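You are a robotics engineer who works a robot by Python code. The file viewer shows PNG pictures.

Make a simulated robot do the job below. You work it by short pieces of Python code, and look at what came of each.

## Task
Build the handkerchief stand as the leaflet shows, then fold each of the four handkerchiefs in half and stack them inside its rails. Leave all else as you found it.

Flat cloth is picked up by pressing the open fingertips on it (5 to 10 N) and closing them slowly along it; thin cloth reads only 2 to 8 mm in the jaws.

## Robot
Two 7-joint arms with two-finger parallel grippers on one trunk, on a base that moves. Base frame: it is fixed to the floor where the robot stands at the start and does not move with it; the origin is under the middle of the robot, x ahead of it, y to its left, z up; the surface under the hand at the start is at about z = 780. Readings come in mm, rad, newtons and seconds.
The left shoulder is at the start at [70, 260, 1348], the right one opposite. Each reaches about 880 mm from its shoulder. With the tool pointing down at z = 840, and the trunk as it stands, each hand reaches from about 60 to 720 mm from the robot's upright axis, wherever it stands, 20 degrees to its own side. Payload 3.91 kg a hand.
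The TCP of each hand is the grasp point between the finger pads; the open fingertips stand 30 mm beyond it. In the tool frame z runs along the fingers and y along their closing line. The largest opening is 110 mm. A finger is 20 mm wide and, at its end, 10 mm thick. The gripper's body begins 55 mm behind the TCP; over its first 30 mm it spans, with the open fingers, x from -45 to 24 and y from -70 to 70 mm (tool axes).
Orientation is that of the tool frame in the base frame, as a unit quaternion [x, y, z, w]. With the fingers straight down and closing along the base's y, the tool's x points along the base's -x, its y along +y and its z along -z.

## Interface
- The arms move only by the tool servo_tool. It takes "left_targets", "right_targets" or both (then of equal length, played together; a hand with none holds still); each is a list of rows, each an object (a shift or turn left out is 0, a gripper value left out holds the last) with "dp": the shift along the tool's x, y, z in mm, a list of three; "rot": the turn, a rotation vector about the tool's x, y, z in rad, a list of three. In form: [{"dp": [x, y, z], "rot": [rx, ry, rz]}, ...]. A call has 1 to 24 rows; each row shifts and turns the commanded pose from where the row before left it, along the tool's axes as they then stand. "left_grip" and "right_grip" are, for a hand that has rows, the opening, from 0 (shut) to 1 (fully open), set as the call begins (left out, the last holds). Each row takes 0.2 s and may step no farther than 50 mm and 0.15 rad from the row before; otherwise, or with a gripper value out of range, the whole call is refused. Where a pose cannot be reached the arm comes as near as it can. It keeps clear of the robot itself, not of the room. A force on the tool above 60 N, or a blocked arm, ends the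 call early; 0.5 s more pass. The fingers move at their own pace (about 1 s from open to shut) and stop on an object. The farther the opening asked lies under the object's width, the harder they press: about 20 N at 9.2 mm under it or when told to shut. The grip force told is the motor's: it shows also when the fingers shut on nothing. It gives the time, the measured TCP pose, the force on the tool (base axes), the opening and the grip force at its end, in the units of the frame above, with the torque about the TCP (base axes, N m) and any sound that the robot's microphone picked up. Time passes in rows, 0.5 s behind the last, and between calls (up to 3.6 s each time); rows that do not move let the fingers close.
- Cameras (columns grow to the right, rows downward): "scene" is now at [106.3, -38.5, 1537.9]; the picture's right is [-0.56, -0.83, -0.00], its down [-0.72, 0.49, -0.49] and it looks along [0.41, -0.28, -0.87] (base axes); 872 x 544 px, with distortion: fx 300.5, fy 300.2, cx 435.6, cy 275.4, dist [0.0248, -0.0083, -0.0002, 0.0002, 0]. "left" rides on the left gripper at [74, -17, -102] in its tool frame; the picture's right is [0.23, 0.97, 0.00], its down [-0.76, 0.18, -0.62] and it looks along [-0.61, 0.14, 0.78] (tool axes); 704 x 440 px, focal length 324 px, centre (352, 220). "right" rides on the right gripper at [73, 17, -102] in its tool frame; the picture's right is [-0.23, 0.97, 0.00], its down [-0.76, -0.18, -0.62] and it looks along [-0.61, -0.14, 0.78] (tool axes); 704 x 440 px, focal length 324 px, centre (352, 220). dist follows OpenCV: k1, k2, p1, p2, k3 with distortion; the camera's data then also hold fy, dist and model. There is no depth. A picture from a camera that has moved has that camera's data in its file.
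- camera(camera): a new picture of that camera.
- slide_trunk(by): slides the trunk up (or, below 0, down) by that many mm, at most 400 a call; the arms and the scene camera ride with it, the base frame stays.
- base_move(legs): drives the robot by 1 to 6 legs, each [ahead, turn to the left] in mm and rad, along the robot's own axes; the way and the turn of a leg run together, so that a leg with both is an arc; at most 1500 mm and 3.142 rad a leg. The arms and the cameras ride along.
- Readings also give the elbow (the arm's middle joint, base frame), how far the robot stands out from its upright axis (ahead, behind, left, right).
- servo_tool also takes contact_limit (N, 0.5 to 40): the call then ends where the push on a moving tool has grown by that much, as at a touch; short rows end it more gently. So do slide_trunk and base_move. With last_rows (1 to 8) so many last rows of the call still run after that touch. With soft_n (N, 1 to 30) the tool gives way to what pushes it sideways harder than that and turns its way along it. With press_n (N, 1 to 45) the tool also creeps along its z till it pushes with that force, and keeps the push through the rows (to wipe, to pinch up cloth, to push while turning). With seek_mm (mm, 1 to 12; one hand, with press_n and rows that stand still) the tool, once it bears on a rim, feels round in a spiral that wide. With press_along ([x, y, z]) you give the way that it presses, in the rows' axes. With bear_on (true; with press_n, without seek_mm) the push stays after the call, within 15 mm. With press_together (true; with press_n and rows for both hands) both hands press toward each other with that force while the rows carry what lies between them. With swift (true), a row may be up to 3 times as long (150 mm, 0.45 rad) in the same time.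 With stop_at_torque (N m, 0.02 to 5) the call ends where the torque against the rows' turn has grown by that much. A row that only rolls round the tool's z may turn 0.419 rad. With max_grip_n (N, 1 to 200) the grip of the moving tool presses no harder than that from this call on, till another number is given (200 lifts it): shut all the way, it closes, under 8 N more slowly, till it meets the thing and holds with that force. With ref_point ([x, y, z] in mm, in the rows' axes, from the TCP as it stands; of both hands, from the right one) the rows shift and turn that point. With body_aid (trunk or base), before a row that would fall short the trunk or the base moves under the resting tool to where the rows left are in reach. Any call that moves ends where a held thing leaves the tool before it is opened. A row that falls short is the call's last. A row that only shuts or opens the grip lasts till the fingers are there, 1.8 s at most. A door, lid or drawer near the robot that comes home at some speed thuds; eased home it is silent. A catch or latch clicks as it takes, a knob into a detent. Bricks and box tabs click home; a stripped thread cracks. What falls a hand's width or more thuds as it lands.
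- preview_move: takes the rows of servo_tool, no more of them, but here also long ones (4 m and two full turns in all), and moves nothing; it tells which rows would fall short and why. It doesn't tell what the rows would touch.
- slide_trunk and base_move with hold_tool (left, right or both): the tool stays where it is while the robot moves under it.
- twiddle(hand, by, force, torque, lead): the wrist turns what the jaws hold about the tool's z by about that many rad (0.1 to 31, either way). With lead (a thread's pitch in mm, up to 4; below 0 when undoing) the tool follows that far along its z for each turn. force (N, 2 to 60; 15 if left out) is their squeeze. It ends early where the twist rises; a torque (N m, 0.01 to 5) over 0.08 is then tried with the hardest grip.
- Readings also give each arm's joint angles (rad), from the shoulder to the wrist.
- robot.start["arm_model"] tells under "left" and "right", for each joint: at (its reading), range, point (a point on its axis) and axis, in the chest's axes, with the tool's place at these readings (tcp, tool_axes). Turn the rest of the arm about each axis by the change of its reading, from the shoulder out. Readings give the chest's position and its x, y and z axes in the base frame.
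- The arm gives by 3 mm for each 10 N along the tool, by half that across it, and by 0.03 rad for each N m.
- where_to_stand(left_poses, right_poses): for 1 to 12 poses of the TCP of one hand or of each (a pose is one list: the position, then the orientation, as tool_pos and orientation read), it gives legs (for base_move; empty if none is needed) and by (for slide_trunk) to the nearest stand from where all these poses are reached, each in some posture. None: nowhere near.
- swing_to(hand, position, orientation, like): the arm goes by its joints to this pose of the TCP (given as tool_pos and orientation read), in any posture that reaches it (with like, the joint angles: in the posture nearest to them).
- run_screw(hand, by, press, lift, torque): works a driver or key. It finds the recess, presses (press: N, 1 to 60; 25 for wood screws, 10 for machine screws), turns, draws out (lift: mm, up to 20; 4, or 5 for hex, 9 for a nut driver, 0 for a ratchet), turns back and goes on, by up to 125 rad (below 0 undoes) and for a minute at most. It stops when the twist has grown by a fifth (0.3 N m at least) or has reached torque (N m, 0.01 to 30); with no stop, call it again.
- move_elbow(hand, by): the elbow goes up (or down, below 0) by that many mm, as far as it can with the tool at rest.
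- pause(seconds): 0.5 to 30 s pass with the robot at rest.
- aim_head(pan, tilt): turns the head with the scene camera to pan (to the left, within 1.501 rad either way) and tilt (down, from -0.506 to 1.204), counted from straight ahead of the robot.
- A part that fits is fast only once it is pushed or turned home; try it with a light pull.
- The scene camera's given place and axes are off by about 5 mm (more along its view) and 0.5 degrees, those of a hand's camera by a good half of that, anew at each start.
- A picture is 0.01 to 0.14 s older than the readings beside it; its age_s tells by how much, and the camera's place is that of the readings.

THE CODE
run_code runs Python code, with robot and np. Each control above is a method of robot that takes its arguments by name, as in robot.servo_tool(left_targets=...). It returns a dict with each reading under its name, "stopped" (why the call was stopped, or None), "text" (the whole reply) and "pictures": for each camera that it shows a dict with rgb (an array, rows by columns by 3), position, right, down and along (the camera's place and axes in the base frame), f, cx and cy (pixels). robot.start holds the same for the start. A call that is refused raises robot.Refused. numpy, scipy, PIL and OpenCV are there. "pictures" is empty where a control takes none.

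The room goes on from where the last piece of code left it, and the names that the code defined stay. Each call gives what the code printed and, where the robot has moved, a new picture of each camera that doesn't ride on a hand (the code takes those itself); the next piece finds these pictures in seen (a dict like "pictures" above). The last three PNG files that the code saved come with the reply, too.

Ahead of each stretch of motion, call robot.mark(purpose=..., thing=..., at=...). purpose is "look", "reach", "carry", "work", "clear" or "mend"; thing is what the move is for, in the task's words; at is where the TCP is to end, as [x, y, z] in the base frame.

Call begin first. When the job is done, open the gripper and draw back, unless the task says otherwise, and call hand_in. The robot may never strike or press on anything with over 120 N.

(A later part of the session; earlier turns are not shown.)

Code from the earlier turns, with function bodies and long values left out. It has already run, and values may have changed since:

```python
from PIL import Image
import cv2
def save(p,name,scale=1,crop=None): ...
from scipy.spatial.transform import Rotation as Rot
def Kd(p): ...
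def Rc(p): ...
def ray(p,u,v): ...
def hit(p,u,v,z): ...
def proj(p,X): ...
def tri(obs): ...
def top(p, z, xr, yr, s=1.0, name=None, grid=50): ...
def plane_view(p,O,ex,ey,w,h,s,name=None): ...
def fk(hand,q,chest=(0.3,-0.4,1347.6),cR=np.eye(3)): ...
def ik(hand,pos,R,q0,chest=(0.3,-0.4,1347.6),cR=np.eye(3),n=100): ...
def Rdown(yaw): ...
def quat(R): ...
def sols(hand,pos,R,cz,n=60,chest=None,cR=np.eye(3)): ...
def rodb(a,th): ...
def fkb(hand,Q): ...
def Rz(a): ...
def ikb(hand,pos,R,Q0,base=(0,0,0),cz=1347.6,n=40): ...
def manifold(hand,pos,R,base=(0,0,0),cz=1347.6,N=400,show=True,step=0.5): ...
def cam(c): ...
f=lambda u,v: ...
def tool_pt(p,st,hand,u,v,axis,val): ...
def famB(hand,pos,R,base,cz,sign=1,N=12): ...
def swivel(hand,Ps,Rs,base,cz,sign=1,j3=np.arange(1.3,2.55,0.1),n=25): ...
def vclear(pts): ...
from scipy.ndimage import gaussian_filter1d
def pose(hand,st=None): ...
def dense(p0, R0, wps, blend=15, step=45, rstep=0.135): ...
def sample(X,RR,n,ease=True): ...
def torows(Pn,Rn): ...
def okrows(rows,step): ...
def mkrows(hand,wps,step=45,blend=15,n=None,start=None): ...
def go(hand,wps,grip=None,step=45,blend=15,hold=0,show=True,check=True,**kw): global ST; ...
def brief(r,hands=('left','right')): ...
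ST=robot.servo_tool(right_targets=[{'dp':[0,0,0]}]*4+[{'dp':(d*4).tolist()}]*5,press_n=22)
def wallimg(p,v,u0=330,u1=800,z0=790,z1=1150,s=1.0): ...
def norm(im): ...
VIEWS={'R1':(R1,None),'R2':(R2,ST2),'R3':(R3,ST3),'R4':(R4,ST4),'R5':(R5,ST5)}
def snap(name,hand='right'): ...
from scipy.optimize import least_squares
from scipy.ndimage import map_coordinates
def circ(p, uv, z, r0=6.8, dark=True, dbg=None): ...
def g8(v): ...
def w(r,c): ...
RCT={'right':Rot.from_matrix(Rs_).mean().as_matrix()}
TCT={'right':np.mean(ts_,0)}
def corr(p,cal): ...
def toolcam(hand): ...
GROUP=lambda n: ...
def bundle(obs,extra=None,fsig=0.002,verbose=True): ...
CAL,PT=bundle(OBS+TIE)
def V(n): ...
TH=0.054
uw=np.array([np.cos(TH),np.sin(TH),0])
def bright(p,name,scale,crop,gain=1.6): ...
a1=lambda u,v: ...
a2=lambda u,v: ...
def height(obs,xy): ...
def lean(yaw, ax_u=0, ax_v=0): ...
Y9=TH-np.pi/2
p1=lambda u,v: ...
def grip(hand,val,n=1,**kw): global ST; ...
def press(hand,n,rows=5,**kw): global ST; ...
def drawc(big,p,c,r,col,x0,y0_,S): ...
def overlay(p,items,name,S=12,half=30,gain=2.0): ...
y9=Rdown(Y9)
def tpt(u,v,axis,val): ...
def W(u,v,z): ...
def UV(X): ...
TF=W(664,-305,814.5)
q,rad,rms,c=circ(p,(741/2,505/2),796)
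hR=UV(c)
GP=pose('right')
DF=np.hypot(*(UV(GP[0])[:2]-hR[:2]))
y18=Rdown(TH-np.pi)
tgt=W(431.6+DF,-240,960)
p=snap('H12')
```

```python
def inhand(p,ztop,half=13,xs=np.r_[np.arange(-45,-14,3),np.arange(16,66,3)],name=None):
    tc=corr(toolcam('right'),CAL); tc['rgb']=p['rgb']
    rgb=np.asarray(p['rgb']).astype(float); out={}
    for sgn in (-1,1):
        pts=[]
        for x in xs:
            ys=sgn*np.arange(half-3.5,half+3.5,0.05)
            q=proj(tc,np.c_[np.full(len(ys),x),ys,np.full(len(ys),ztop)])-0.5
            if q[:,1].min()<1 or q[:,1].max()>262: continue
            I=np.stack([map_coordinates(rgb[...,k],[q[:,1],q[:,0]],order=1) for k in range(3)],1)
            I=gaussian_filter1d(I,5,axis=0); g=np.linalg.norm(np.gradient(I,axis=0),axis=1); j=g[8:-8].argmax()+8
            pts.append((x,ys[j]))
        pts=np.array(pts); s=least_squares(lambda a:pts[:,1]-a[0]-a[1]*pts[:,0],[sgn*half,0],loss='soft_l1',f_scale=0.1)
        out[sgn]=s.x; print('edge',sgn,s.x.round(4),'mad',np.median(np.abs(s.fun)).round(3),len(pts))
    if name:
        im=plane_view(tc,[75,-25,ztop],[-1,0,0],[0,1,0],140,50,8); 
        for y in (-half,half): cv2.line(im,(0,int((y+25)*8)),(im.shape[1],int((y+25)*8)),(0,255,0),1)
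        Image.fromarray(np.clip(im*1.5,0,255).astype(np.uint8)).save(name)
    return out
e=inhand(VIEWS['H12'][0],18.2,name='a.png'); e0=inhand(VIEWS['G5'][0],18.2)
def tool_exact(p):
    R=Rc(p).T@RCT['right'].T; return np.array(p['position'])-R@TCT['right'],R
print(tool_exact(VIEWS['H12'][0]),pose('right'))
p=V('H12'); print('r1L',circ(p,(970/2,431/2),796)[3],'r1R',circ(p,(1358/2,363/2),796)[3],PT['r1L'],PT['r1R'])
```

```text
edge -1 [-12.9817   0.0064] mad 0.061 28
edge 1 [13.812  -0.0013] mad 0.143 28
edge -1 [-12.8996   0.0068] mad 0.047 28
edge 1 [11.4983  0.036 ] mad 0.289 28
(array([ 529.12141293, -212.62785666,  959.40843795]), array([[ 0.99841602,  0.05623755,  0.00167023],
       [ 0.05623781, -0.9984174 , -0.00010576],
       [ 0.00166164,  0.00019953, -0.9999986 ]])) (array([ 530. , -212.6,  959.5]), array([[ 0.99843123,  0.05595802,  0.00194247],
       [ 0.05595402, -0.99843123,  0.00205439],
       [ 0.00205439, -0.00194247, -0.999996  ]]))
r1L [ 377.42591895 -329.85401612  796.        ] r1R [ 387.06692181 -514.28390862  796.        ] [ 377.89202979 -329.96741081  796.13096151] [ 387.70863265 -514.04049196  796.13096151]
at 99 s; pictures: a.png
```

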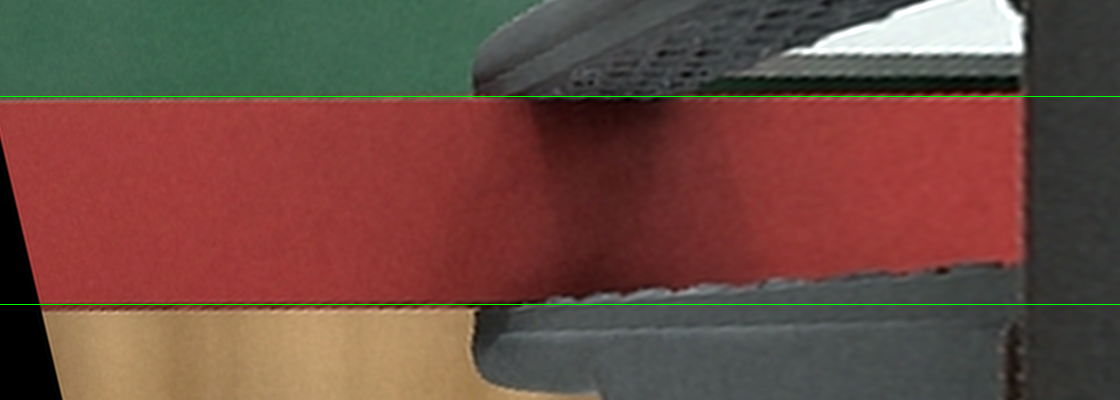

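```python
ts_=[];rs_=[]
for v,(p,st) in VIEWS.items():
    if st is None or 'right_tool_pos' not in st: continue
    pt,Rt=pose('right',st); R=Rc(p).T@RCT['right'].T
    ts_.append(R.T@(p['position']-pt)); rs_.append(Rot.from_matrix(Rt.T@R).as_rotvec())
    print(v,ts_[-1].round(2),(rs_[-1]*1000).round(1))
print(np.median(ts_,0),np.mean(rs_,0))
```

```text
R2 [  74.04   17.12 -101.67] [ 0.7  1.1 -0.8]
R3 [  74.14   17.02 -101.75] [ 0.1 -1.  -0.1]
R4 [  74.05   17.1  -101.89] [ 0.6 -0.6  1.5]
R5 [  74.1    17.03 -101.85] [ 1.  -0.   0.5]
A1 [  73.83   17.78 -101.69] [-1.4  0.1 -0.4]
A2 [  73.21   17.53 -101.75] [-1.   0.3 -0.7]
P1 [  73.68   16.73 -101.91] [-2.  -1.3 -0.8]
G1 [  73.66   16.7  -101.82] [-0.8  0.3  0.7]
G1b [  73.49   16.8  -101.92] [ 0.1 -0.5  1.1]
H1 [  73.52   16.9  -101.91] [-0.9 -1.2  0. ]
H2 [  73.57   16.66 -101.81] [-0.8 -0.  -0.8]
H3 [  73.37   16.66 -101.87] [-0.3 -1.6 -0.3]
H4 [  73.47   16.71 -101.91] [-0.7 -1.4 -0.4]
P2 [  73.18   16.98 -101.83] [-2.2  0.2 -0.4]
G2 [  73.12   17.01 -101.72] [-1.6  0.3  1.8]
G2b [  72.89   16.97 -101.57] [-1.4 -0.3 -0.2]
H5 [  73.     16.97 -101.72] [-1.6 -0.1  1.2]
H6 [  72.94   16.98 -101.9 ] [-1.4 -0.8  0.3]
P3 [  73.4    16.78 -101.91] [-0.3 -1.  -0.9]
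G3 [  73.54   16.7  -101.95] [-0.5 -0.1 -0.4]
G3b [  73.42   16.78 -101.79] [ 0.2 -0.9 -0.1]
H7 [  73.56   16.72 -101.97] [-0.1 -0.1 -0.4]
H8 [  73.45   16.79 -101.77] [-1.1 -1.8  0.6]
H9 [  73.41   16.73 -101.76] [-1.1 -1.4 -0. ]
P4 [  73.36   16.63 -101.82] [ 0.3 -0.9  0.7]
G4 [  73.39   16.77 -101.82] [-2.1 -1.6  0.3]
G4b [  73.53   16.74 -101.8 ] [-1.6 -1.2  0.1]
H10 [  73.36   16.78 -101.71] [-1.2 -0.9  0.2]
H11 [  73.37   16.72 -101.81] [ 0.9 -1.8 -0.6]
P5 [  73.38   16.56 -102.  ] [-0.9  0.5  0.7]
P6 [  73.36   16.8  -101.83] [-1.7 -0.1 -1.3]
P7 [  73.38   16.66 -101.78] [ 0.1 -1.6  1.2]
G5 [  73.44   16.59 -101.81] [-0.2 -2.   1.4]
H12 [  73.02   17.24 -101.68] [-2.1 -0.4 -0.3]
[  73.41213809   16.78192139 -101.81530099] [-0.00074076 -0.00063067  0.00009774]
at 99 s; pictures: none, as the robot has not moved
```

```python
y18a=Rdown(TH-np.pi+0.003)
T=W(431.6+DF-0.1,-240.1,0)
go('right',[(T+[0,0,954],y18a),(T+[0,0,938],y18a)],step=3,blend=0,contact_limit=2.0); print(UV(pose('right')[0]))
p=snap('H13'); e=inhand(p,18.2)
```

```text
t=101.6 stop=None base=[-65.4, 4.3, 0.804] cz=1418.2
 right: p=[530.2, -211.0, 938.6] yaw=-3.084 z=[ 0.002  0.002 -1.   ] F=[-0.1, -0.1, -0.4] T=[0.02, 0.0, 0.0] w=25.2 g=19.5
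     q=[0.915, 1.496, -1.766, 1.817, -0.74, -0.229, -0.6] el=[471.0, -360.0, 1378.0]
 stops so far: 1, the hardest at 78 N
[ 518.03869291 -239.30932421  938.6       ]
edge -1 [-12.8991   0.0041] mad 0.04 28
edge 1 [13.7572  0.0001] mad 0.113 28
at 102 s; pictures: scene
```

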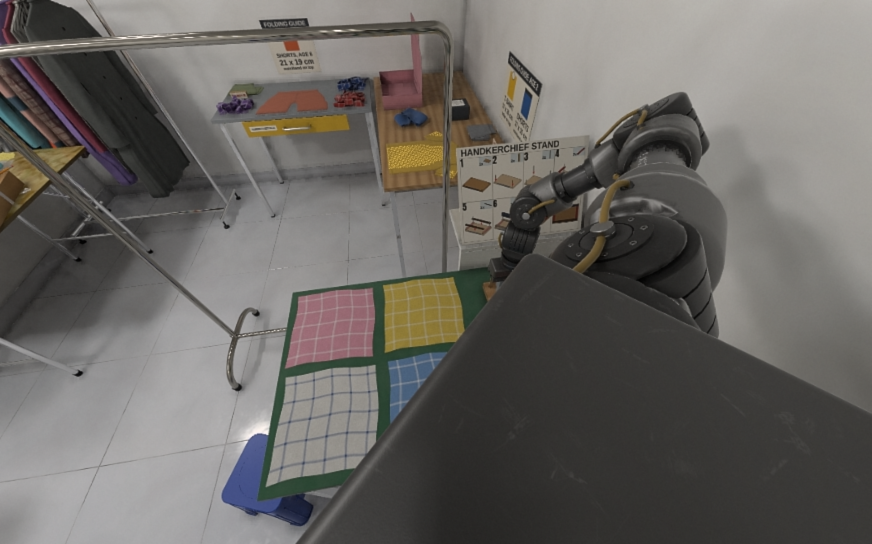

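```python
LAST={}
def start_pose(hand):
    p,R=pose(hand)
    if hand in LAST:
        pl,Rl=LAST[hand]
        if np.linalg.norm(pl-p)<3 and np.linalg.norm(Rot.from_matrix(R.T@Rl).as_rotvec())<0.03:
            return (p+pl)/2,R@Rot.from_rotvec(Rot.from_matrix(R.T@Rl).as_rotvec()/2).as_matrix()
    return p,R
def go(hand,wps,grip=None,step=45,blend=15,hold=0,show=True,check=True,**kw):
    global ST
    rows=mkrows(hand,wps,step,blend,start=start_pose(hand))+[{'dp':[0,0,0]}]*hold
    if check:
        pv=robot.preview_move(**{hand+'_targets':rows[:24]})
        if 'would fall short' in pv['text']: print('PREVIEW',pv['text']); raise RuntimeError('short')
    for i in range(0,len(rows),24):
        a={hand+'_targets':rows[i:i+24]}
        if grip is not None:a[hand+'_grip']=grip
        ST=robot.servo_tool(**a,**kw)
        if ST['stopped']: break
    LAST.pop(hand,None)
    if not ST['stopped']: LAST[hand]=(np.array(wps[-1][0],float),wps[-1][1])
    if show: brief(ST,[hand]); print('     uvz',UV(pose(hand)[0]).round(1))
    return ST
LAST['right']=(T+[0,0,938],y18a)
go('right',[(T+[0,0,890],y18a)],step=12,contact_limit=3)
if not ST['stopped']: go('right',[(T+[0,0,874],y18a)],step=3,contact_limit=2)
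if not ST['stopped']: go('right',[(T+[0,0,834],y18a)],step=5,contact_limit=6)
p=snap('H14'); e=inhand(p,18.2); save(p,'r.png',2)
```

```text
t=103.9 stop=None base=[-65.4, 4.3, 0.804] cz=1417.8
 right: p=[529.7, -211.9, 889.9] yaw=-3.084 z=[ 0.002  0.002 -1.   ] F=[-0.3, 0.2, -0.7] T=[-0.04, -0.04, 0.0] w=25.2 g=20.1
     q=[0.922, 1.395, -1.927, 1.695, -0.581, -0.211, -0.614] el=[484.0, -335.0, 1352.0]
 stops so far: 1, the hardest at 78 N
     uvz [ 517.5 -240.2  889.9]
t=105.7 stop=None base=[-65.4, 4.3, 0.804] cz=1417.8
 right: p=[529.7, -212.1, 874.5] yaw=-3.084 z=[ 0.002  0.002 -1.   ] F=[-0.2, 0.3, -0.4] T=[-0.05, -0.03, 0.01] w=25.2 g=20.0
     q=[0.888, 1.36, -1.934, 1.651, -0.541, -0.202, -0.618] el=[487.0, -327.0, 1341.0]
 stops so far: 1, the hardest at 78 N
     uvz [ 517.5 -240.4  874.5]
t=108.4 stop=stopped in row 10 (right hand): the force on the tool changed by as much as was asked; the commanded pose now lies on the row's line, as far along as the tool got base=[-65.4, 4.3, 0.804] cz=1417.8
 right: p=[529.8, -211.5, 838.1] yaw=-3.084 z=[-0.002 -0.006 -1.   ] F=[-0.2, 0.4, 0.5] T=[-0.03, 0.04, -0.02] w=25.2 g=20.3
     q=[0.815, 1.272, -1.943, 1.538, -0.469, -0.176, -0.618] el=[491.0, -308.0, 1314.0]
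 stops so far: 1, the hardest at 78 N
     uvz [ 517.6 -239.8  838.1]
edge -1 [-15.8251   0.0039] mad 0.046 28
edge 1 [12.6978  0.0155] mad 0.691 28
at 108 s; pictures: scene, r.png
```

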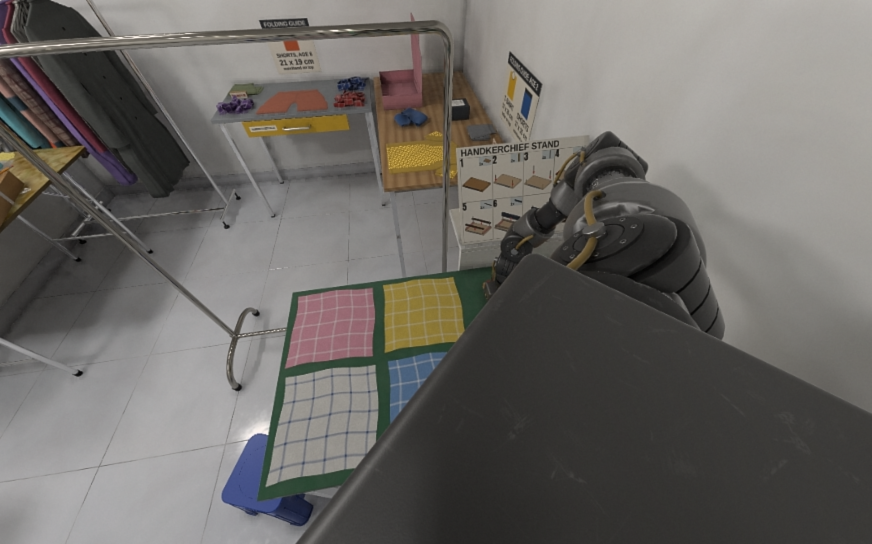

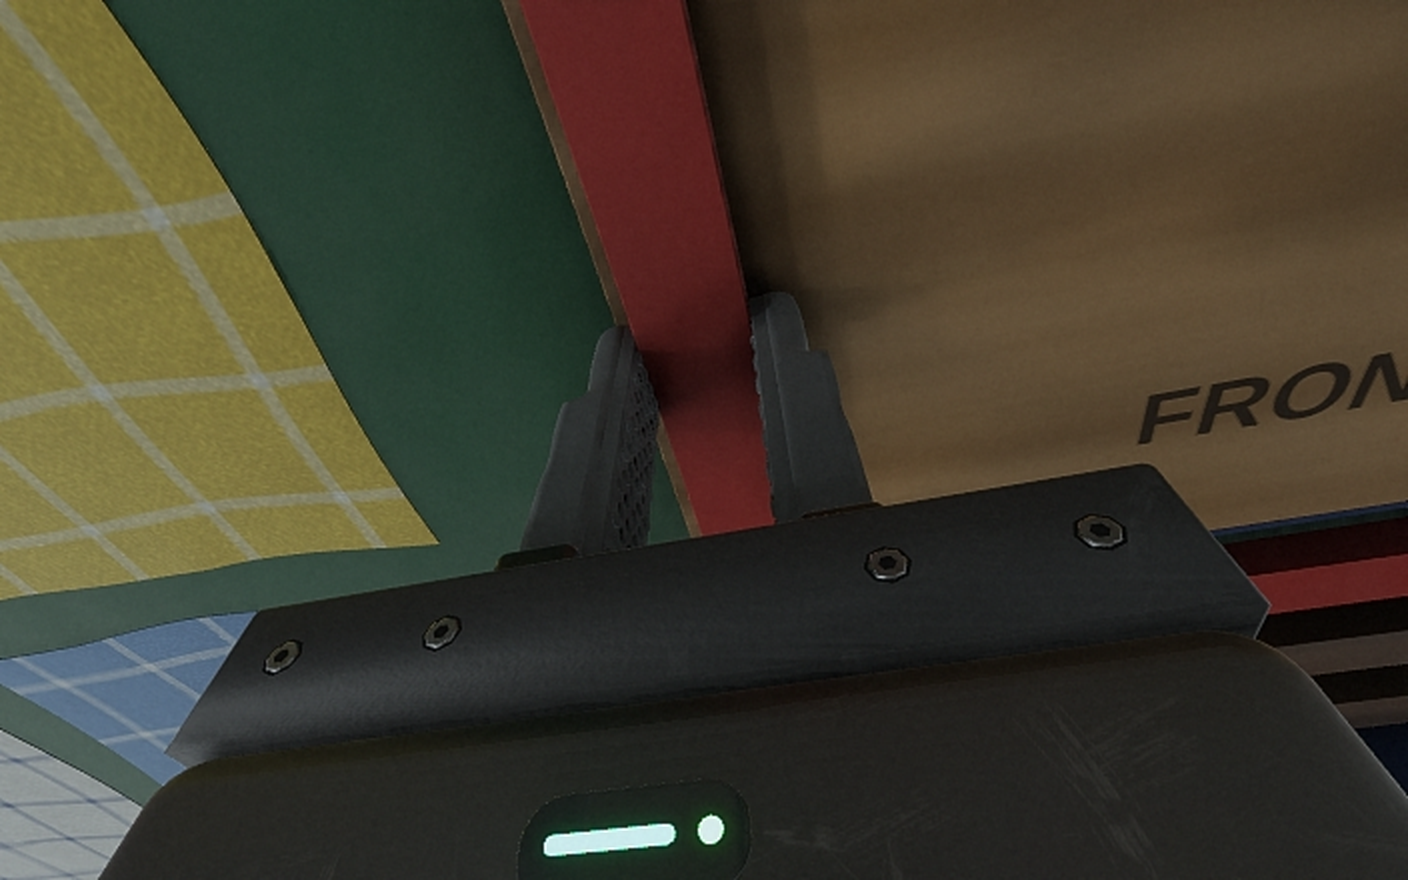

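```python
robot.mark(purpose="clear",thing="left red rail",at=W(517,-240,880).tolist())
grip('right',0.34)
RF=lean(Y9,0,np.radians(4))
print(UV(PT['r1L']),UV(PT['r1R']))
TF=W(359.3,-480,790)-24.5*RF[:,2]
robot.mark(purpose="reach",thing="second red rail",at=TF.tolist())
p0=pose('right')[0]
go('right',[(p0+[0,0,45],y18),(W(440,-380,895),lean(TH-np.pi*0.72,0,0.03)),(TF+[0,0,60],RF),(TF+[0,0,32],RF)],blend=10,hold=1)
p=snap('P8'); save(p,'r.png',2)
```

```text
t=108.9 stop=None base=[-65.4, 4.3, 0.804] cz=1417.8
 right: p=[529.8, -212.6, 837.9] yaw=-3.084 z=[-0.002 -0.006 -1.   ] F=[-0.1, 0.1, 0.3] T=[-0.04, 0.0, 0.01] w=37.2 g=0.1
     q=[0.813, 1.272, -1.943, 1.536, -0.468, -0.175, -0.62] el=[490.0, -308.0, 1314.0]
 left_mean force: [0.07, -0.09, 0.03]
 right_mean force: [-0.14, 0.22, 0.32]
 stops so far: 1, the hardest at 78 N
[ 359.5316153  -349.88268888  796.13096151] [ 359.39879276 -534.21729565  796.13096151]
t=112.2 stop=None base=[-65.4, 4.3, 0.804] cz=1418.5
 right: p=[381.9, -459.0, 846.1] yaw=-1.518 z=[ 0.072  0.009 -0.997] F=[-0.4, 0.3, -0.1] T=[-0.06, -0.06, 0.01] w=37.2 g=0.0
     q=[0.115, 1.393, -2.14, 1.499, 0.501, -0.161, -2.346] el=[432.0, -389.0, 1324.0]
 stops so far: 1, the hardest at 78 N
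     uvz [ 356.6 -478.9  846.1]
at 112 s; pictures: scene, r.png
```

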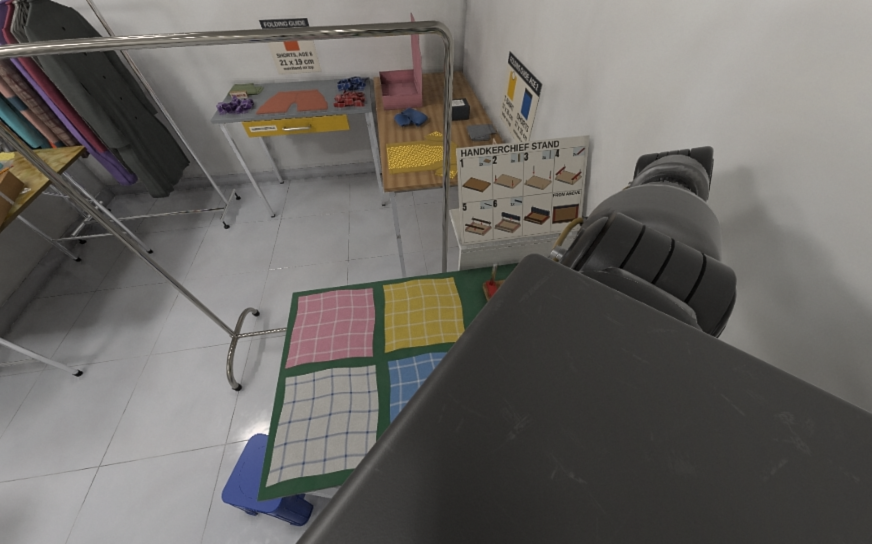

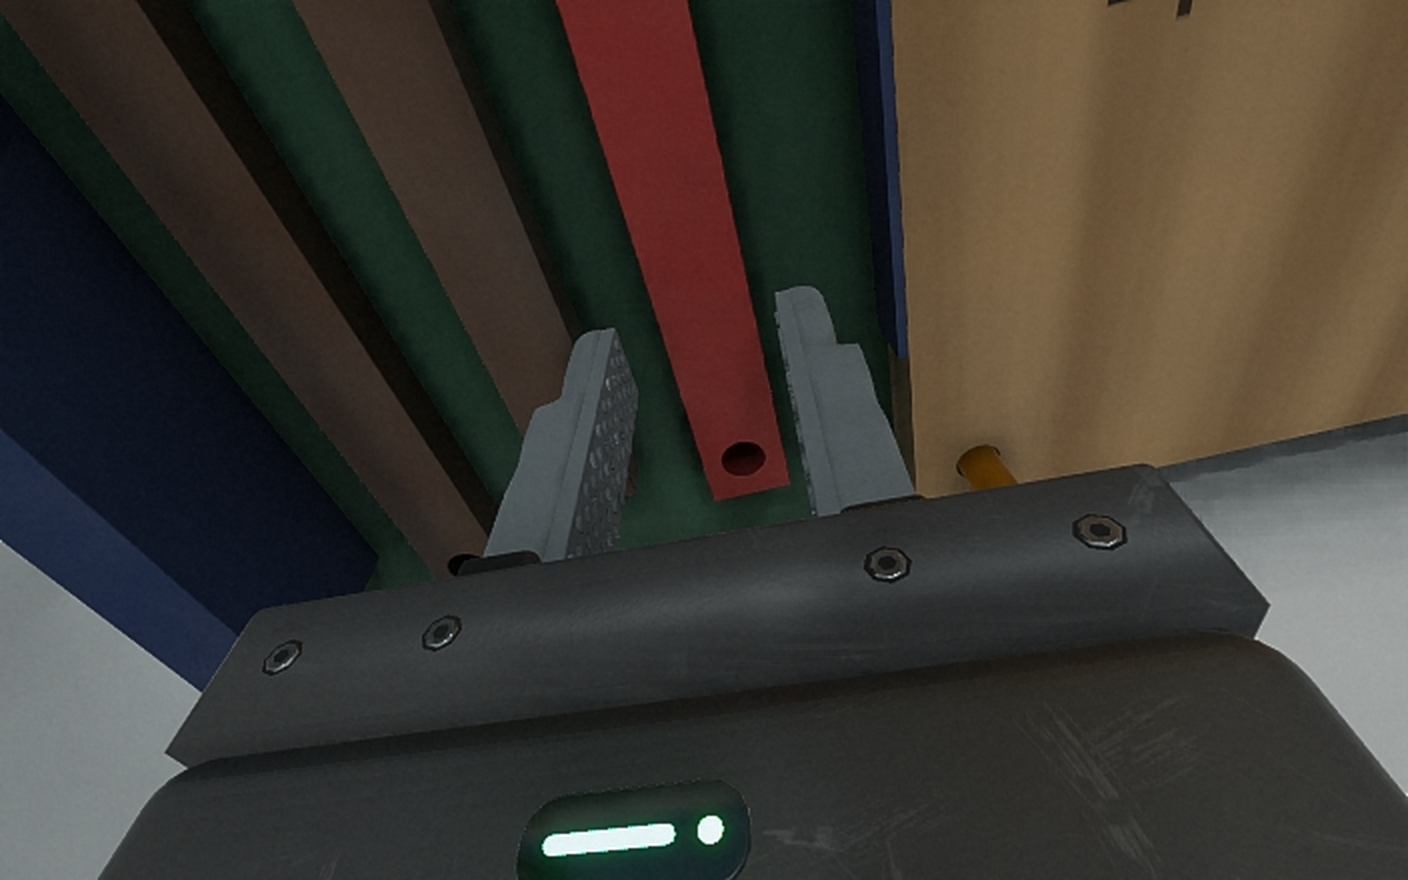

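```python
p=V('P8'); q,rad,rms,c=circ(p,(743/2,458/2),796); hR=UV(c); print(hR,rad,rms)
TF=W(hR[0],hR[1]+48,790)-24.5*RF[:,2]
go('right',[(TF,RF)],step=10,contact_limit=5)
if not ST['stopped']:
    grip('right',0.0); GP=pose('right'); p=snap('G6')
    robot.mark(purpose="carry",thing="red rail onto the right pins",at=W(479.5,-548,838).tolist())
    RR_=Rz(-np.pi/2)@RF; print(RR_[:,2])
    go('right',[(GP[0]+[0,0,60],RF),(W(385,-470,965),Rz(-0.3)@RF),(W(479.5,-490,972),RR_),(W(479.5,-530,964),RR_)],step=40,blend=12,hold=1)
    p=snap('H15'); save(p,'r.png',2)
```

```text
[ 359.9369207  -534.03062125  796.        ] 6.930439749371319 0.08108057854951868
t=114.0 stop=None base=[-65.4, 4.3, 0.804] cz=1418.5
 right: p=[384.1, -465.5, 814.4] yaw=-1.521 z=[ 0.069  0.    -0.998] F=[-0.1, 0.2, 0.1] T=[-0.04, 0.0, 0.01] w=37.2 g=0.0
     q=[0.08, 1.3, -2.128, 1.363, 0.499, -0.138, -2.278] el=[425.0, -383.0, 1291.0]
 stops so far: 1, the hardest at 78 N
     uvz [ 358.4 -485.6  814.4]
t=114.5 stop=None base=[-65.4, 4.3, 0.804] cz=1418.5
 right: p=[383.4, -465.5, 814.3] yaw=-1.518 z=[ 0.068  0.002 -0.998] F=[-0.9, 0.1, 0.9] T=[0.1, -0.03, 0.05] w=25.2 g=19.7
     q=[0.08, 1.3, -2.128, 1.363, 0.501, -0.138, -2.278] el=[425.0, -383.0, 1291.0]
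 left_mean force: [0.25, 0.21, 0.3]
 right_mean force: [-0.27, 0.38, 0.44]
 stops so far: 1, the hardest at 78 N
[ 0.00376502 -0.06965479 -0.99756405]
t=118.5 stop=None base=[-65.4, 4.3, 0.804] cz=1419.0
 right: p=[508.0, -502.8, 964.3] yaw=-3.088 z=[ 0.002 -0.07  -0.998] F=[-0.7, 0.0, -0.9] T=[-0.02, -0.07, 0.02] w=25.2 g=19.7
     q=[0.367, 1.728, -1.92, 1.443, -0.07, 0.22, -0.892] el=[429.0, -408.0, 1444.0]
 stops so far: 1, the hardest at 78 N
     uvz [ 480.1 -529.5  964.3]
at 118 s; pictures: scene, r.png
```

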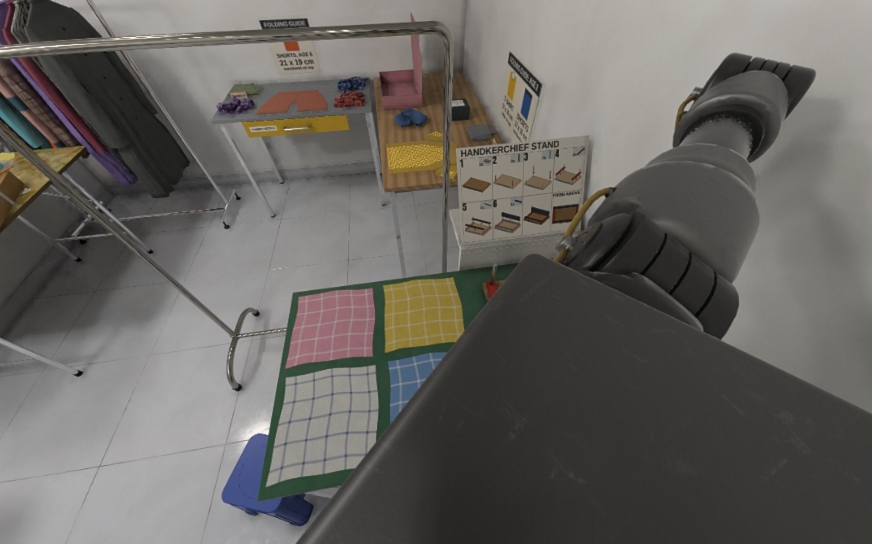

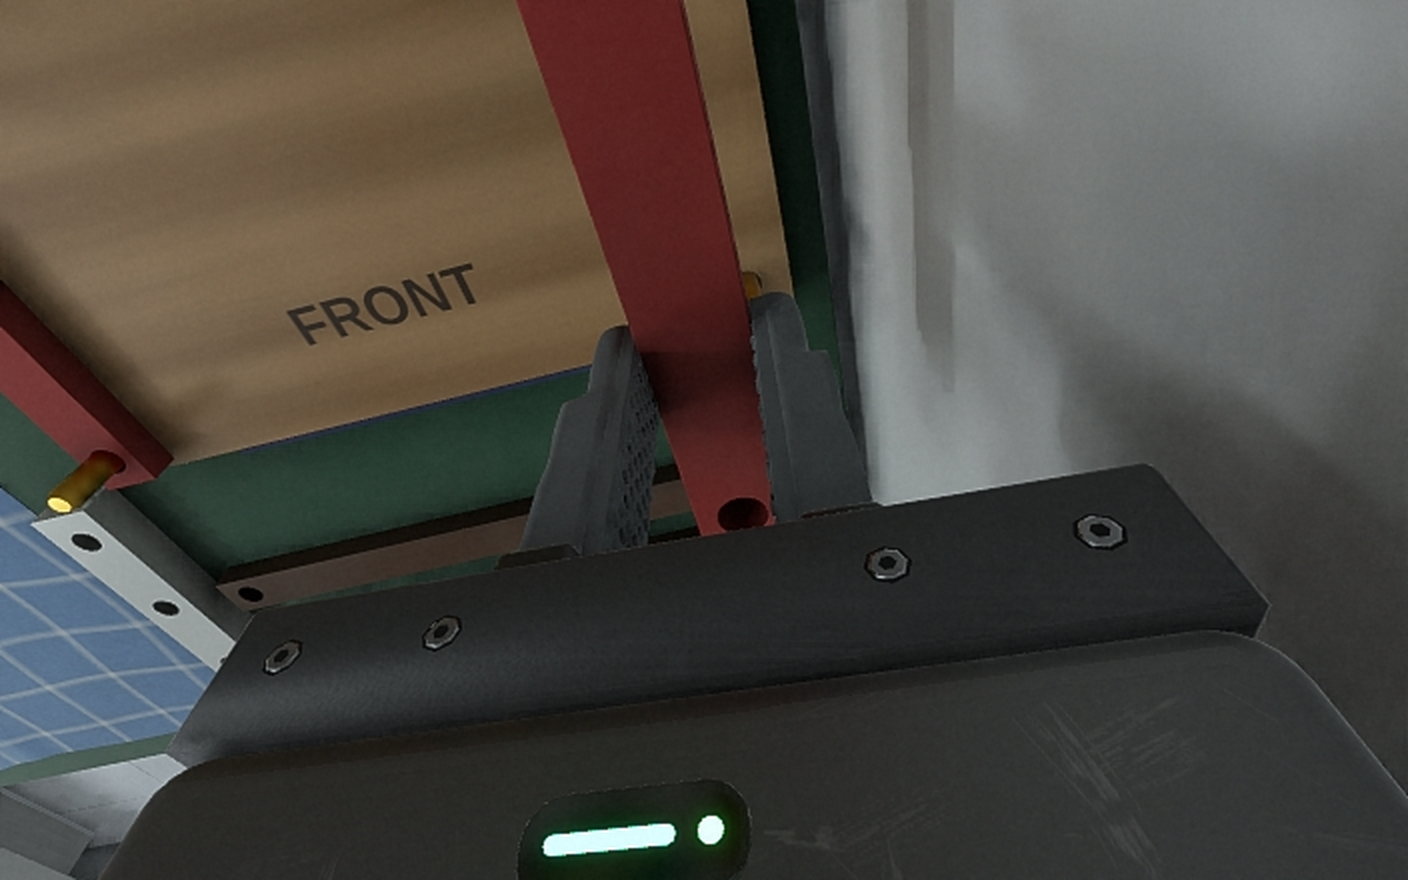

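```python
for v in ['G6','H15']:
    pp=VIEWS[v][0]
    e=inhand(pp,18.0,name='a.png' if v=='H15' else None,xs=np.r_[np.arange(-36,-14,2),np.arange(20,66,2)])
    e=inhand(pp,18.0,xs=np.r_[np.arange(20,66,2)])
e=inhand(VIEWS['H12'][0],18.2,xs=np.r_[np.arange(20,66,2)])
tc=corr(toolcam('right'),CAL)
for v in ['G6','H15']:
    tc['rgb']=VIEWS[v][0]['rgb']; print(v,circ(tc,(742/2,514/2),18.0)[1:])
Image.fromarray(np.clip(np.hstack([VIEWS[v][0]['rgb'][:280,240:420] for v in ['H12','G6','H15']])*1.5,0,255).astype(np.uint8)).resize((1620,840),Image.LANCZOS).save('b.png')
```

```text
edge -1 [-12.9575  -0.0018] mad 0.034 34
edge 1 [11.5432  0.0339] mad 0.305 34
edge -1 [-12.9215  -0.0026] mad 0.035 23
edge 1 [12.8086  0.0045] mad 0.135 23
edge -1 [-13.0072   0.0024] mad 0.063 34
edge 1 [12.927   0.0118] mad 0.301 34
edge -1 [-12.8981  -0.0003] mad 0.056 23
edge 1 [13.6827 -0.0048] mad 0.033 23
edge -1 [-12.9493   0.0061] mad 0.034 23
edge 1 [13.4133  0.0078] mad 0.03 23
G6 (np.float64(6.745295951885388), np.float64(0.6477260993571798), array([-47.63500503,   0.14423054,  18.        ]))
H15 (np.float64(6.037612700873337), np.float64(0.5656662672517312), array([-47.07323019,  -0.76326577,  18.        ]))
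at 118 s; pictures: a.png, b.png
```

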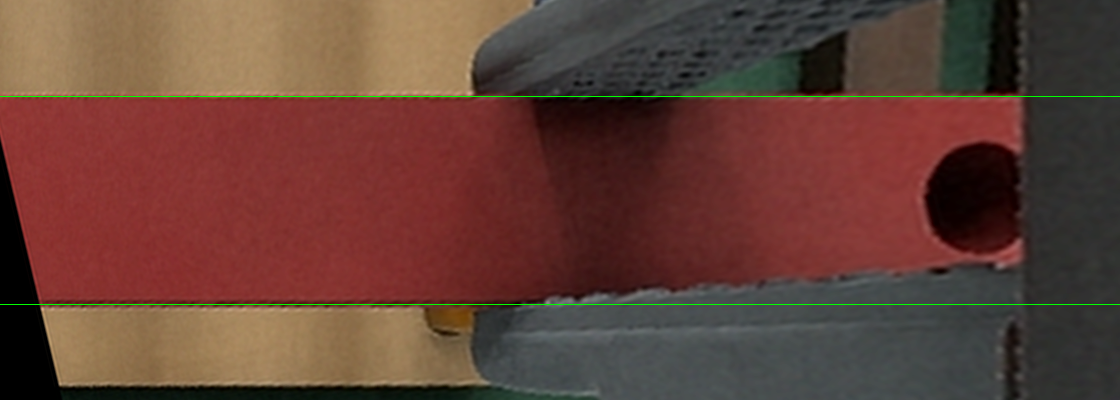

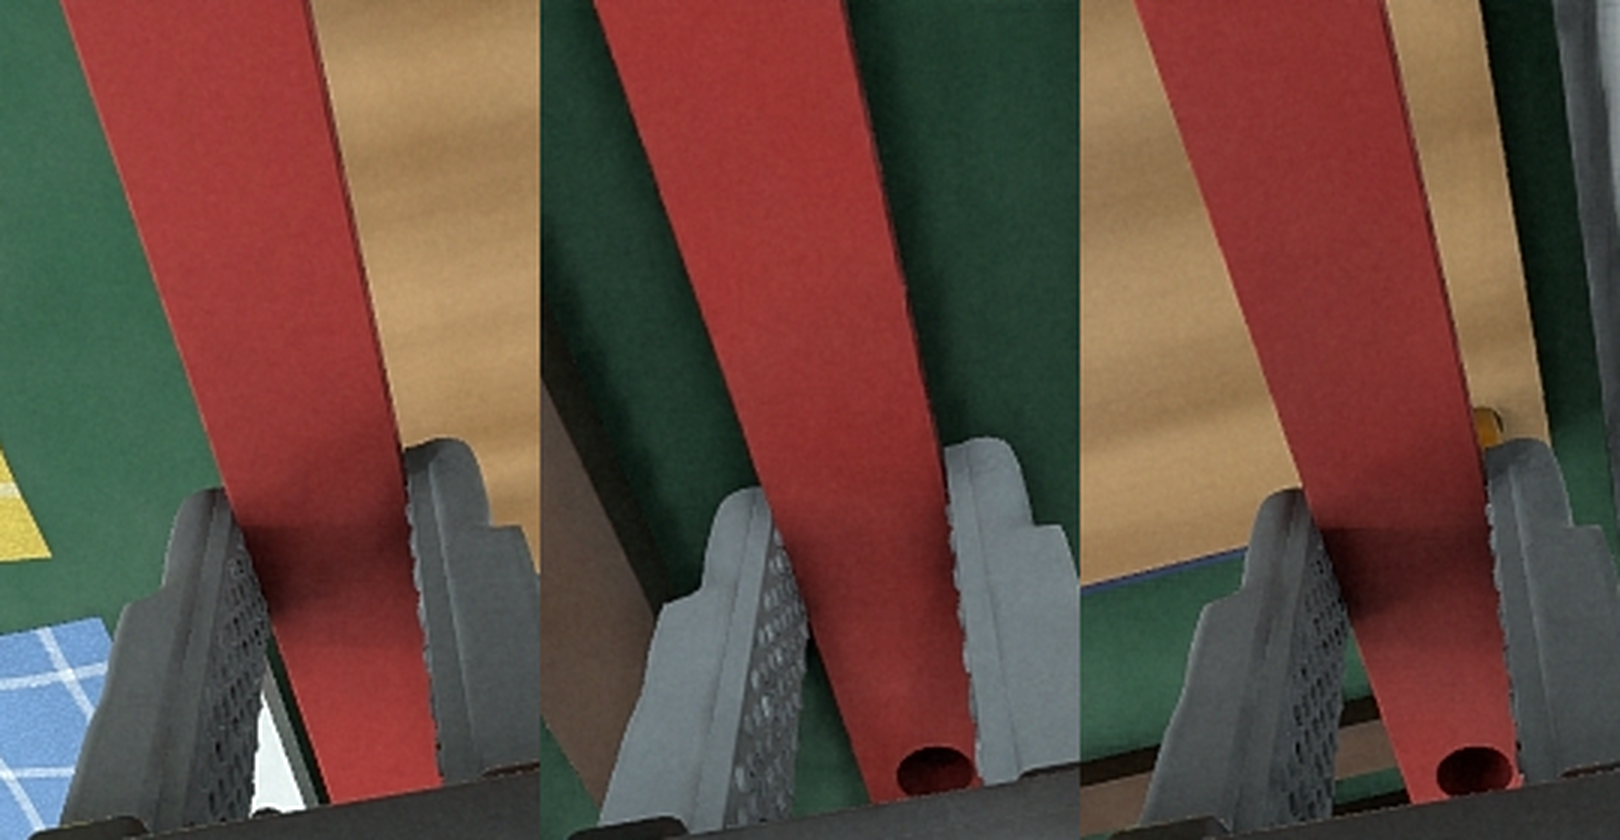

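```python
T=W(479.3,-548.3,0)
go('right',[(T+[0,0,958],RR_)],step=5,contact_limit=3)
if not ST['stopped']:
    go('right',[(T+[0,0,938],RR_)],step=3,contact_limit=1.6)
p=snap('H16'); e=inhand(p,18.0,xs=np.r_[np.arange(-36,-14,2),np.arange(20,66,2)]); save(p,'r.png',2)
```

```text
t=120.2 stop=None base=[-65.4, 4.3, 0.804] cz=1419.0
 right: p=[508.6, -521.8, 958.0] yaw=-3.088 z=[ 0.002 -0.07  -0.998] F=[-0.1, 1.2, -0.8] T=[-0.09, 0.0, -0.01] w=25.2 g=20.0
     q=[0.349, 1.693, -1.981, 1.365, 0.012, 0.267, -0.864] el=[432.0, -406.0, 1431.0]
 stops so far: 1, the hardest at 78 N
     uvz [ 479.7 -548.5  958. ]
t=122.5 stop=stopped in row 8 (right hand): the force on the tool changed by as much as was asked; the commanded pose now lies on the row's line, as far along as the tool got base=[-65.4, 4.3, 0.804] cz=1418.9
 right: p=[508.3, -521.9, 938.9] yaw=-3.088 z=[ 0.002 -0.07  -0.998] F=[-0.7, 1.0, -1.0] T=[-0.05, -0.07, 0.0] w=25.2 g=20.1
     q=[0.335, 1.637, -2.009, 1.316, 0.056, 0.265, -0.831] el=[437.0, -402.0, 1412.0]
 stops so far: 1, the hardest at 78 N
     uvz [ 479.4 -548.6  938.9]
edge -1 [-13.0417   0.0033] mad 0.058 34
edge 1 [12.1481  0.0627] mad 0.564 34
at 123 s; pictures: scene, r.png
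```

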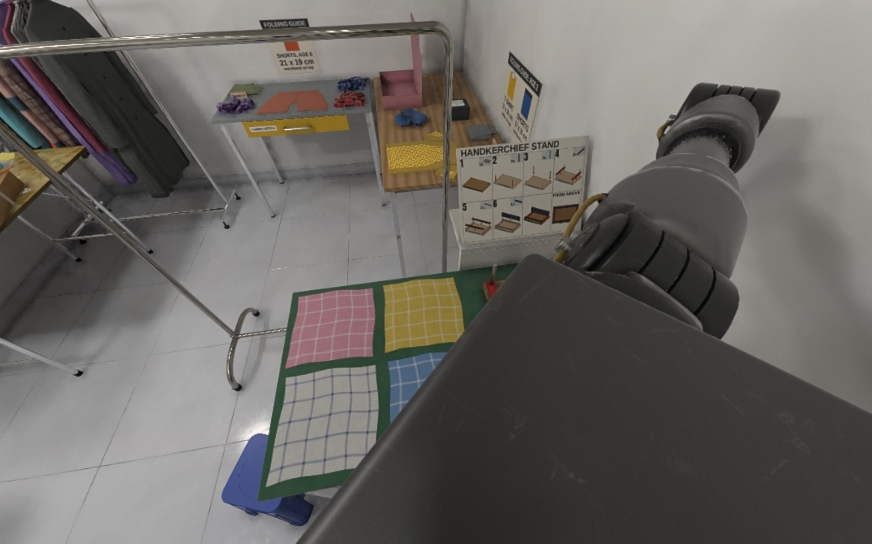

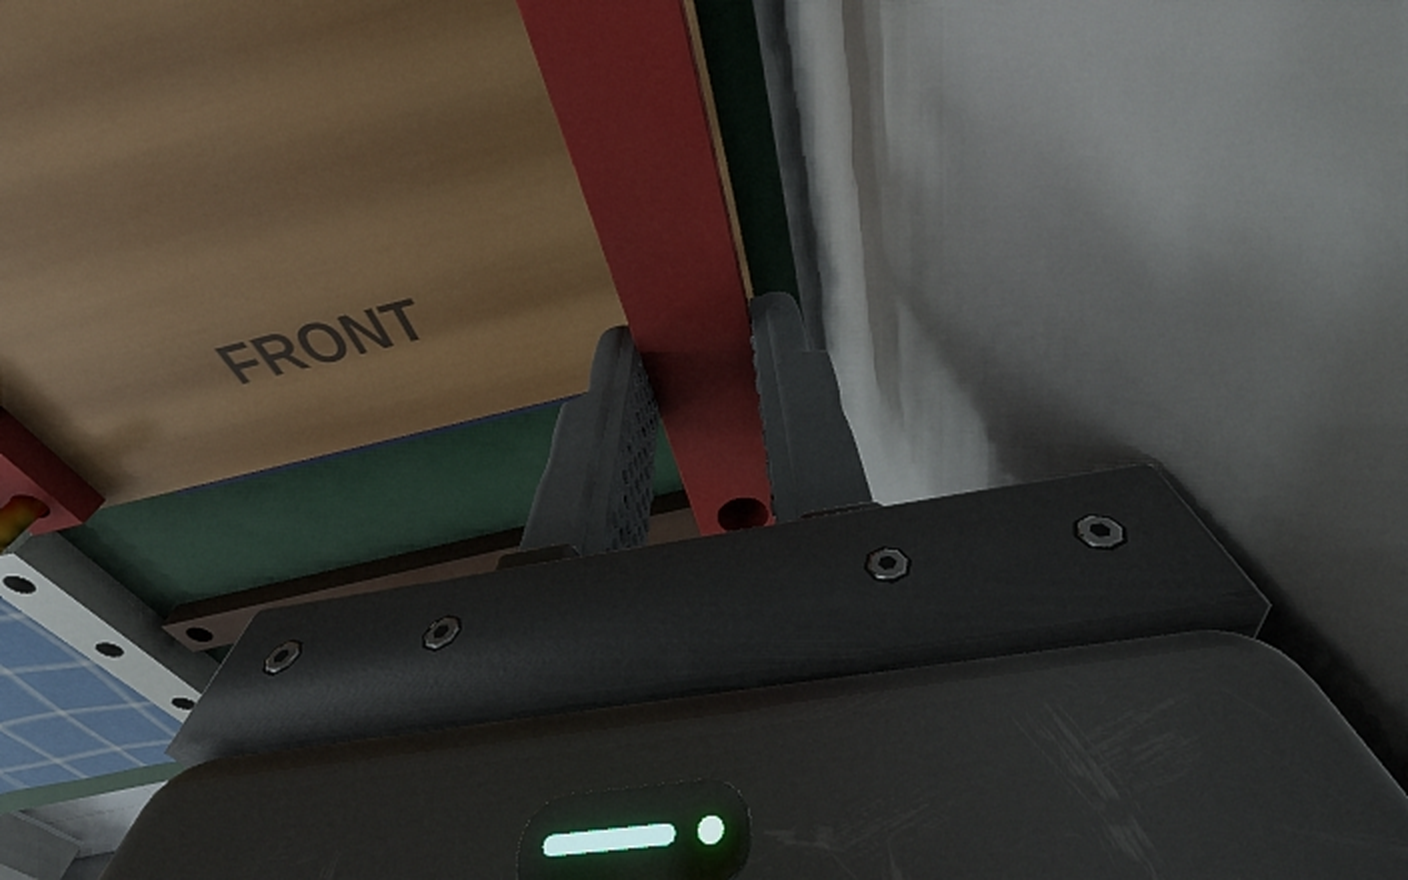

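```python
RR2=Rot.from_rotvec(-uw*np.radians(0.8)).as_matrix()@RR_; print(RR2[:,2])
T=W(479.3,-547.7,0)
go('right',[(T+[0,0,930],RR2),(T+[0,0,890],RR2)],step=10,blend=0,contact_limit=3)
if not ST['stopped']: go('right',[(T+[0,0,874],RR2)],step=3,contact_limit=2.5)
if not ST['stopped']: go('right',[(T+[0,0,835],RR2)],step=5,contact_limit=5)
p=snap('H17'); e=inhand(p,18.0,xs=np.r_[np.arange(20,66,2)]); save(p,'r.png',2)
```

```text
[ 0.00451641 -0.08355587 -0.99649286]
t=124.9 stop=None base=[-65.4, 4.3, 0.804] cz=1418.9
 right: p=[507.7, -520.8, 889.5] yaw=-3.087 z=[ 0.008 -0.082 -0.997] F=[-0.3, 0.0, -0.6] T=[-0.02, -0.02, 0.02] w=25.2 g=20.1
     q=[0.272, 1.492, -2.042, 1.18, 0.147, 0.25, -0.738] el=[443.0, -389.0, 1360.0]
 stops so far: 1, the hardest at 78 N
     uvz [ 478.9 -547.4  889.5]
t=126.7 stop=None base=[-65.4, 4.3, 0.804] cz=1419.0
 right: p=[508.2, -521.2, 874.0] yaw=-3.087 z=[ 0.008 -0.082 -0.997] F=[-0.3, 0.3, -0.2] T=[-0.04, 0.0, 0.02] w=25.2 g=19.5
     q=[0.243, 1.442, -2.044, 1.121, 0.175, 0.258, -0.703] el=[442.0, -385.0, 1342.0]
 stops so far: 1, the hardest at 78 N
     uvz [ 479.3 -547.9  874. ]
t=129.1 stop=stopped in row 9 (right hand): the force on the tool changed by as much as was asked; the commanded pose now lies on the row's line, as far along as the tool got base=[-65.4, 4.3, 0.804] cz=1418.9
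 right: p=[508.5, -520.7, 838.6] yaw=-3.087 z=[ 0.006 -0.088 -0.996] F=[-0.3, 0.4, 0.0] T=[-0.05, -0.02, 0.02] w=25.2 g=19.9
     q=[0.176, 1.33, -2.03, 0.974, 0.209, 0.283, -0.637] el=[436.0, -375.0, 1301.0]
 stops so far: 1, the hardest at 78 N
     uvz [ 479.7 -547.4  838.6]
edge -1 [-12.9853  -0.0024] mad 0.082 23
edge 1 [13.6113 -0.0012] mad 0.065 23
at 129 s; pictures: scene, r.png
```

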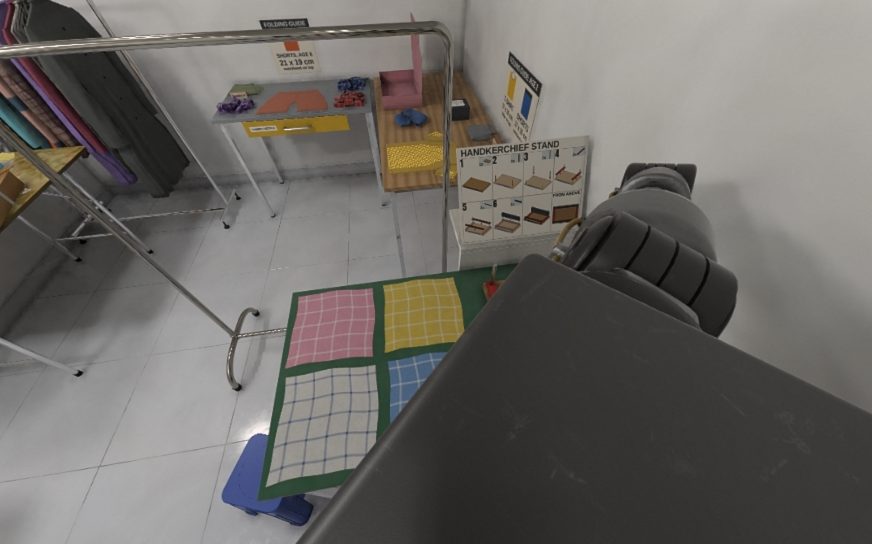

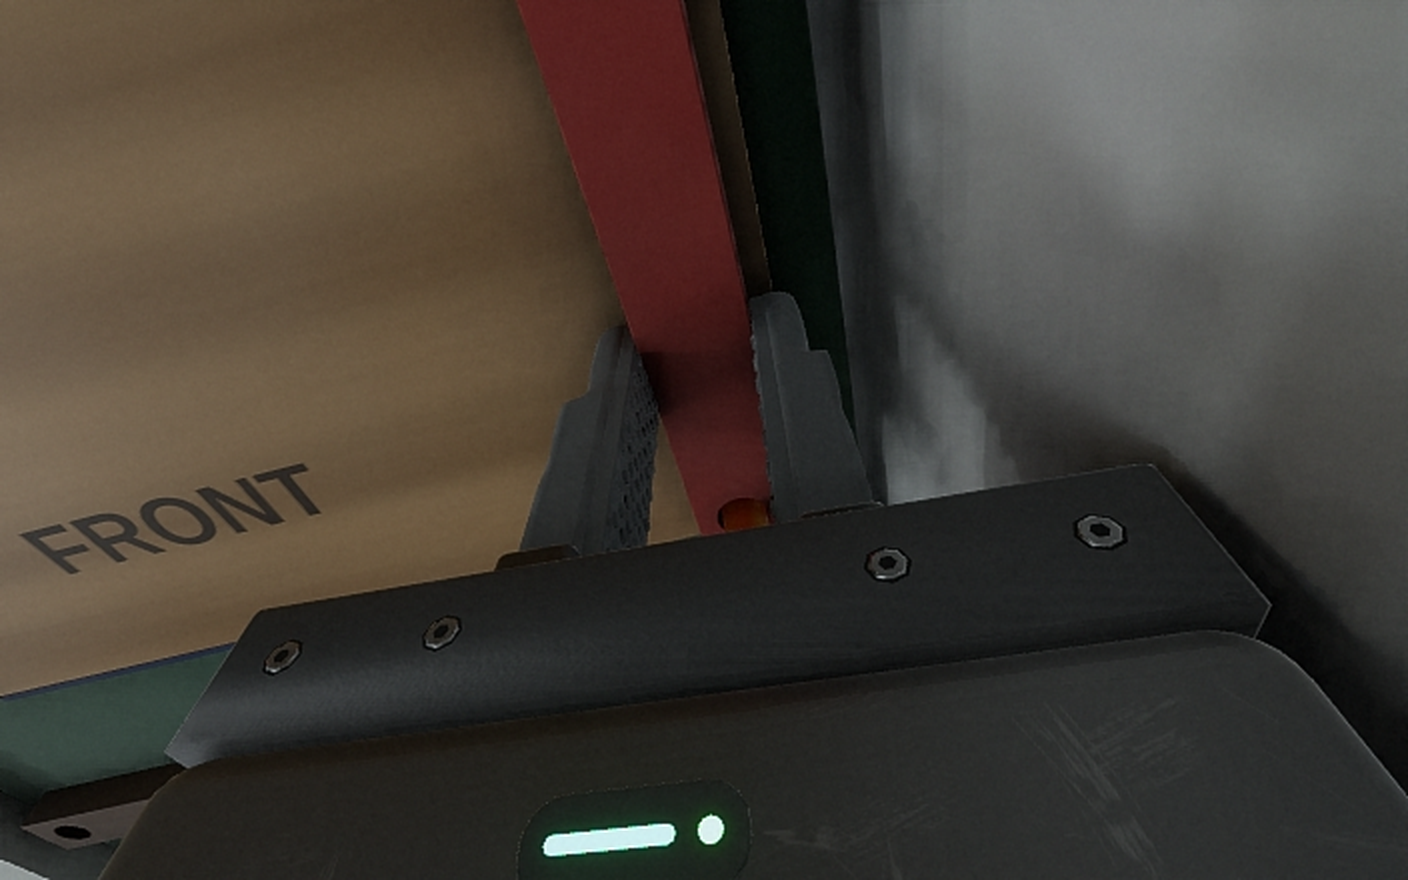

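```python
robot.mark(purpose="clear",thing="right red rail",at=W(479,-540,885).tolist())
grip('right',0.33)
print(UV(PT['b1L']),UV(PT['b1R']),UV(PT['b2L']),UV(PT['b2R']))
C1=(PT['b1L']+PT['b1R'])/2; C1[2]=814.5
robot.mark(purpose="reach",thing="first brown rail",at=C1.tolist())
p0=pose('right')[0]
go('right',[(p0-45*RR2[:,2],RR2),(W(450,-480,915),lean(TH-np.pi+0.1,0.04)),(C1+[25,-15,150],lean(Y9-0.15)),(C1+[0,0,142],y9)],blend=10,hold=1)
p=snap('P9'); save(p,'r.png',2)
```

```text
t=129.6 stop=None base=[-65.4, 4.3, 0.804] cz=1418.9
 right: p=[508.6, -520.8, 838.4] yaw=-3.088 z=[ 0.004 -0.088 -0.996] F=[-0.4, 0.6, 0.2] T=[-0.08, -0.04, 0.02] w=36.1 g=0.0
     q=[0.176, 1.328, -2.03, 0.974, 0.209, 0.284, -0.637] el=[436.0, -375.0, 1301.0]
 left_mean force: [0.23, -0.07, 0.21]
 right_mean force: [-0.52, 0.47, 0.19]
 stops so far: 1, the hardest at 78 N
[ 308.2819007  -213.50044195  795.82290505] [ 309.35098059 -523.78367046  795.82290505] [ 253.23363944 -243.67641468  795.82290505] [ 255.79051706 -554.38186595  795.82290505]
t=133.0 stop=None base=[-65.4, 4.3, 0.804] cz=1419.0
 right: p=[328.0, -351.8, 957.7] yaw=-1.520 z=[ 0.001 -0.001 -1.   ] F=[-0.2, 0.3, 0.3] T=[-0.04, -0.02, 0.01] w=36.1 g=0.1
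     q=[0.185, 1.691, -1.963, 2.159, 0.23, -0.457, -2.539] el=[434.0, -404.0, 1434.0]
 stops so far: 1, the hardest at 78 N
     uvz [ 308.5 -369.   957.7]
at 133 s; pictures: scene, r.png
```

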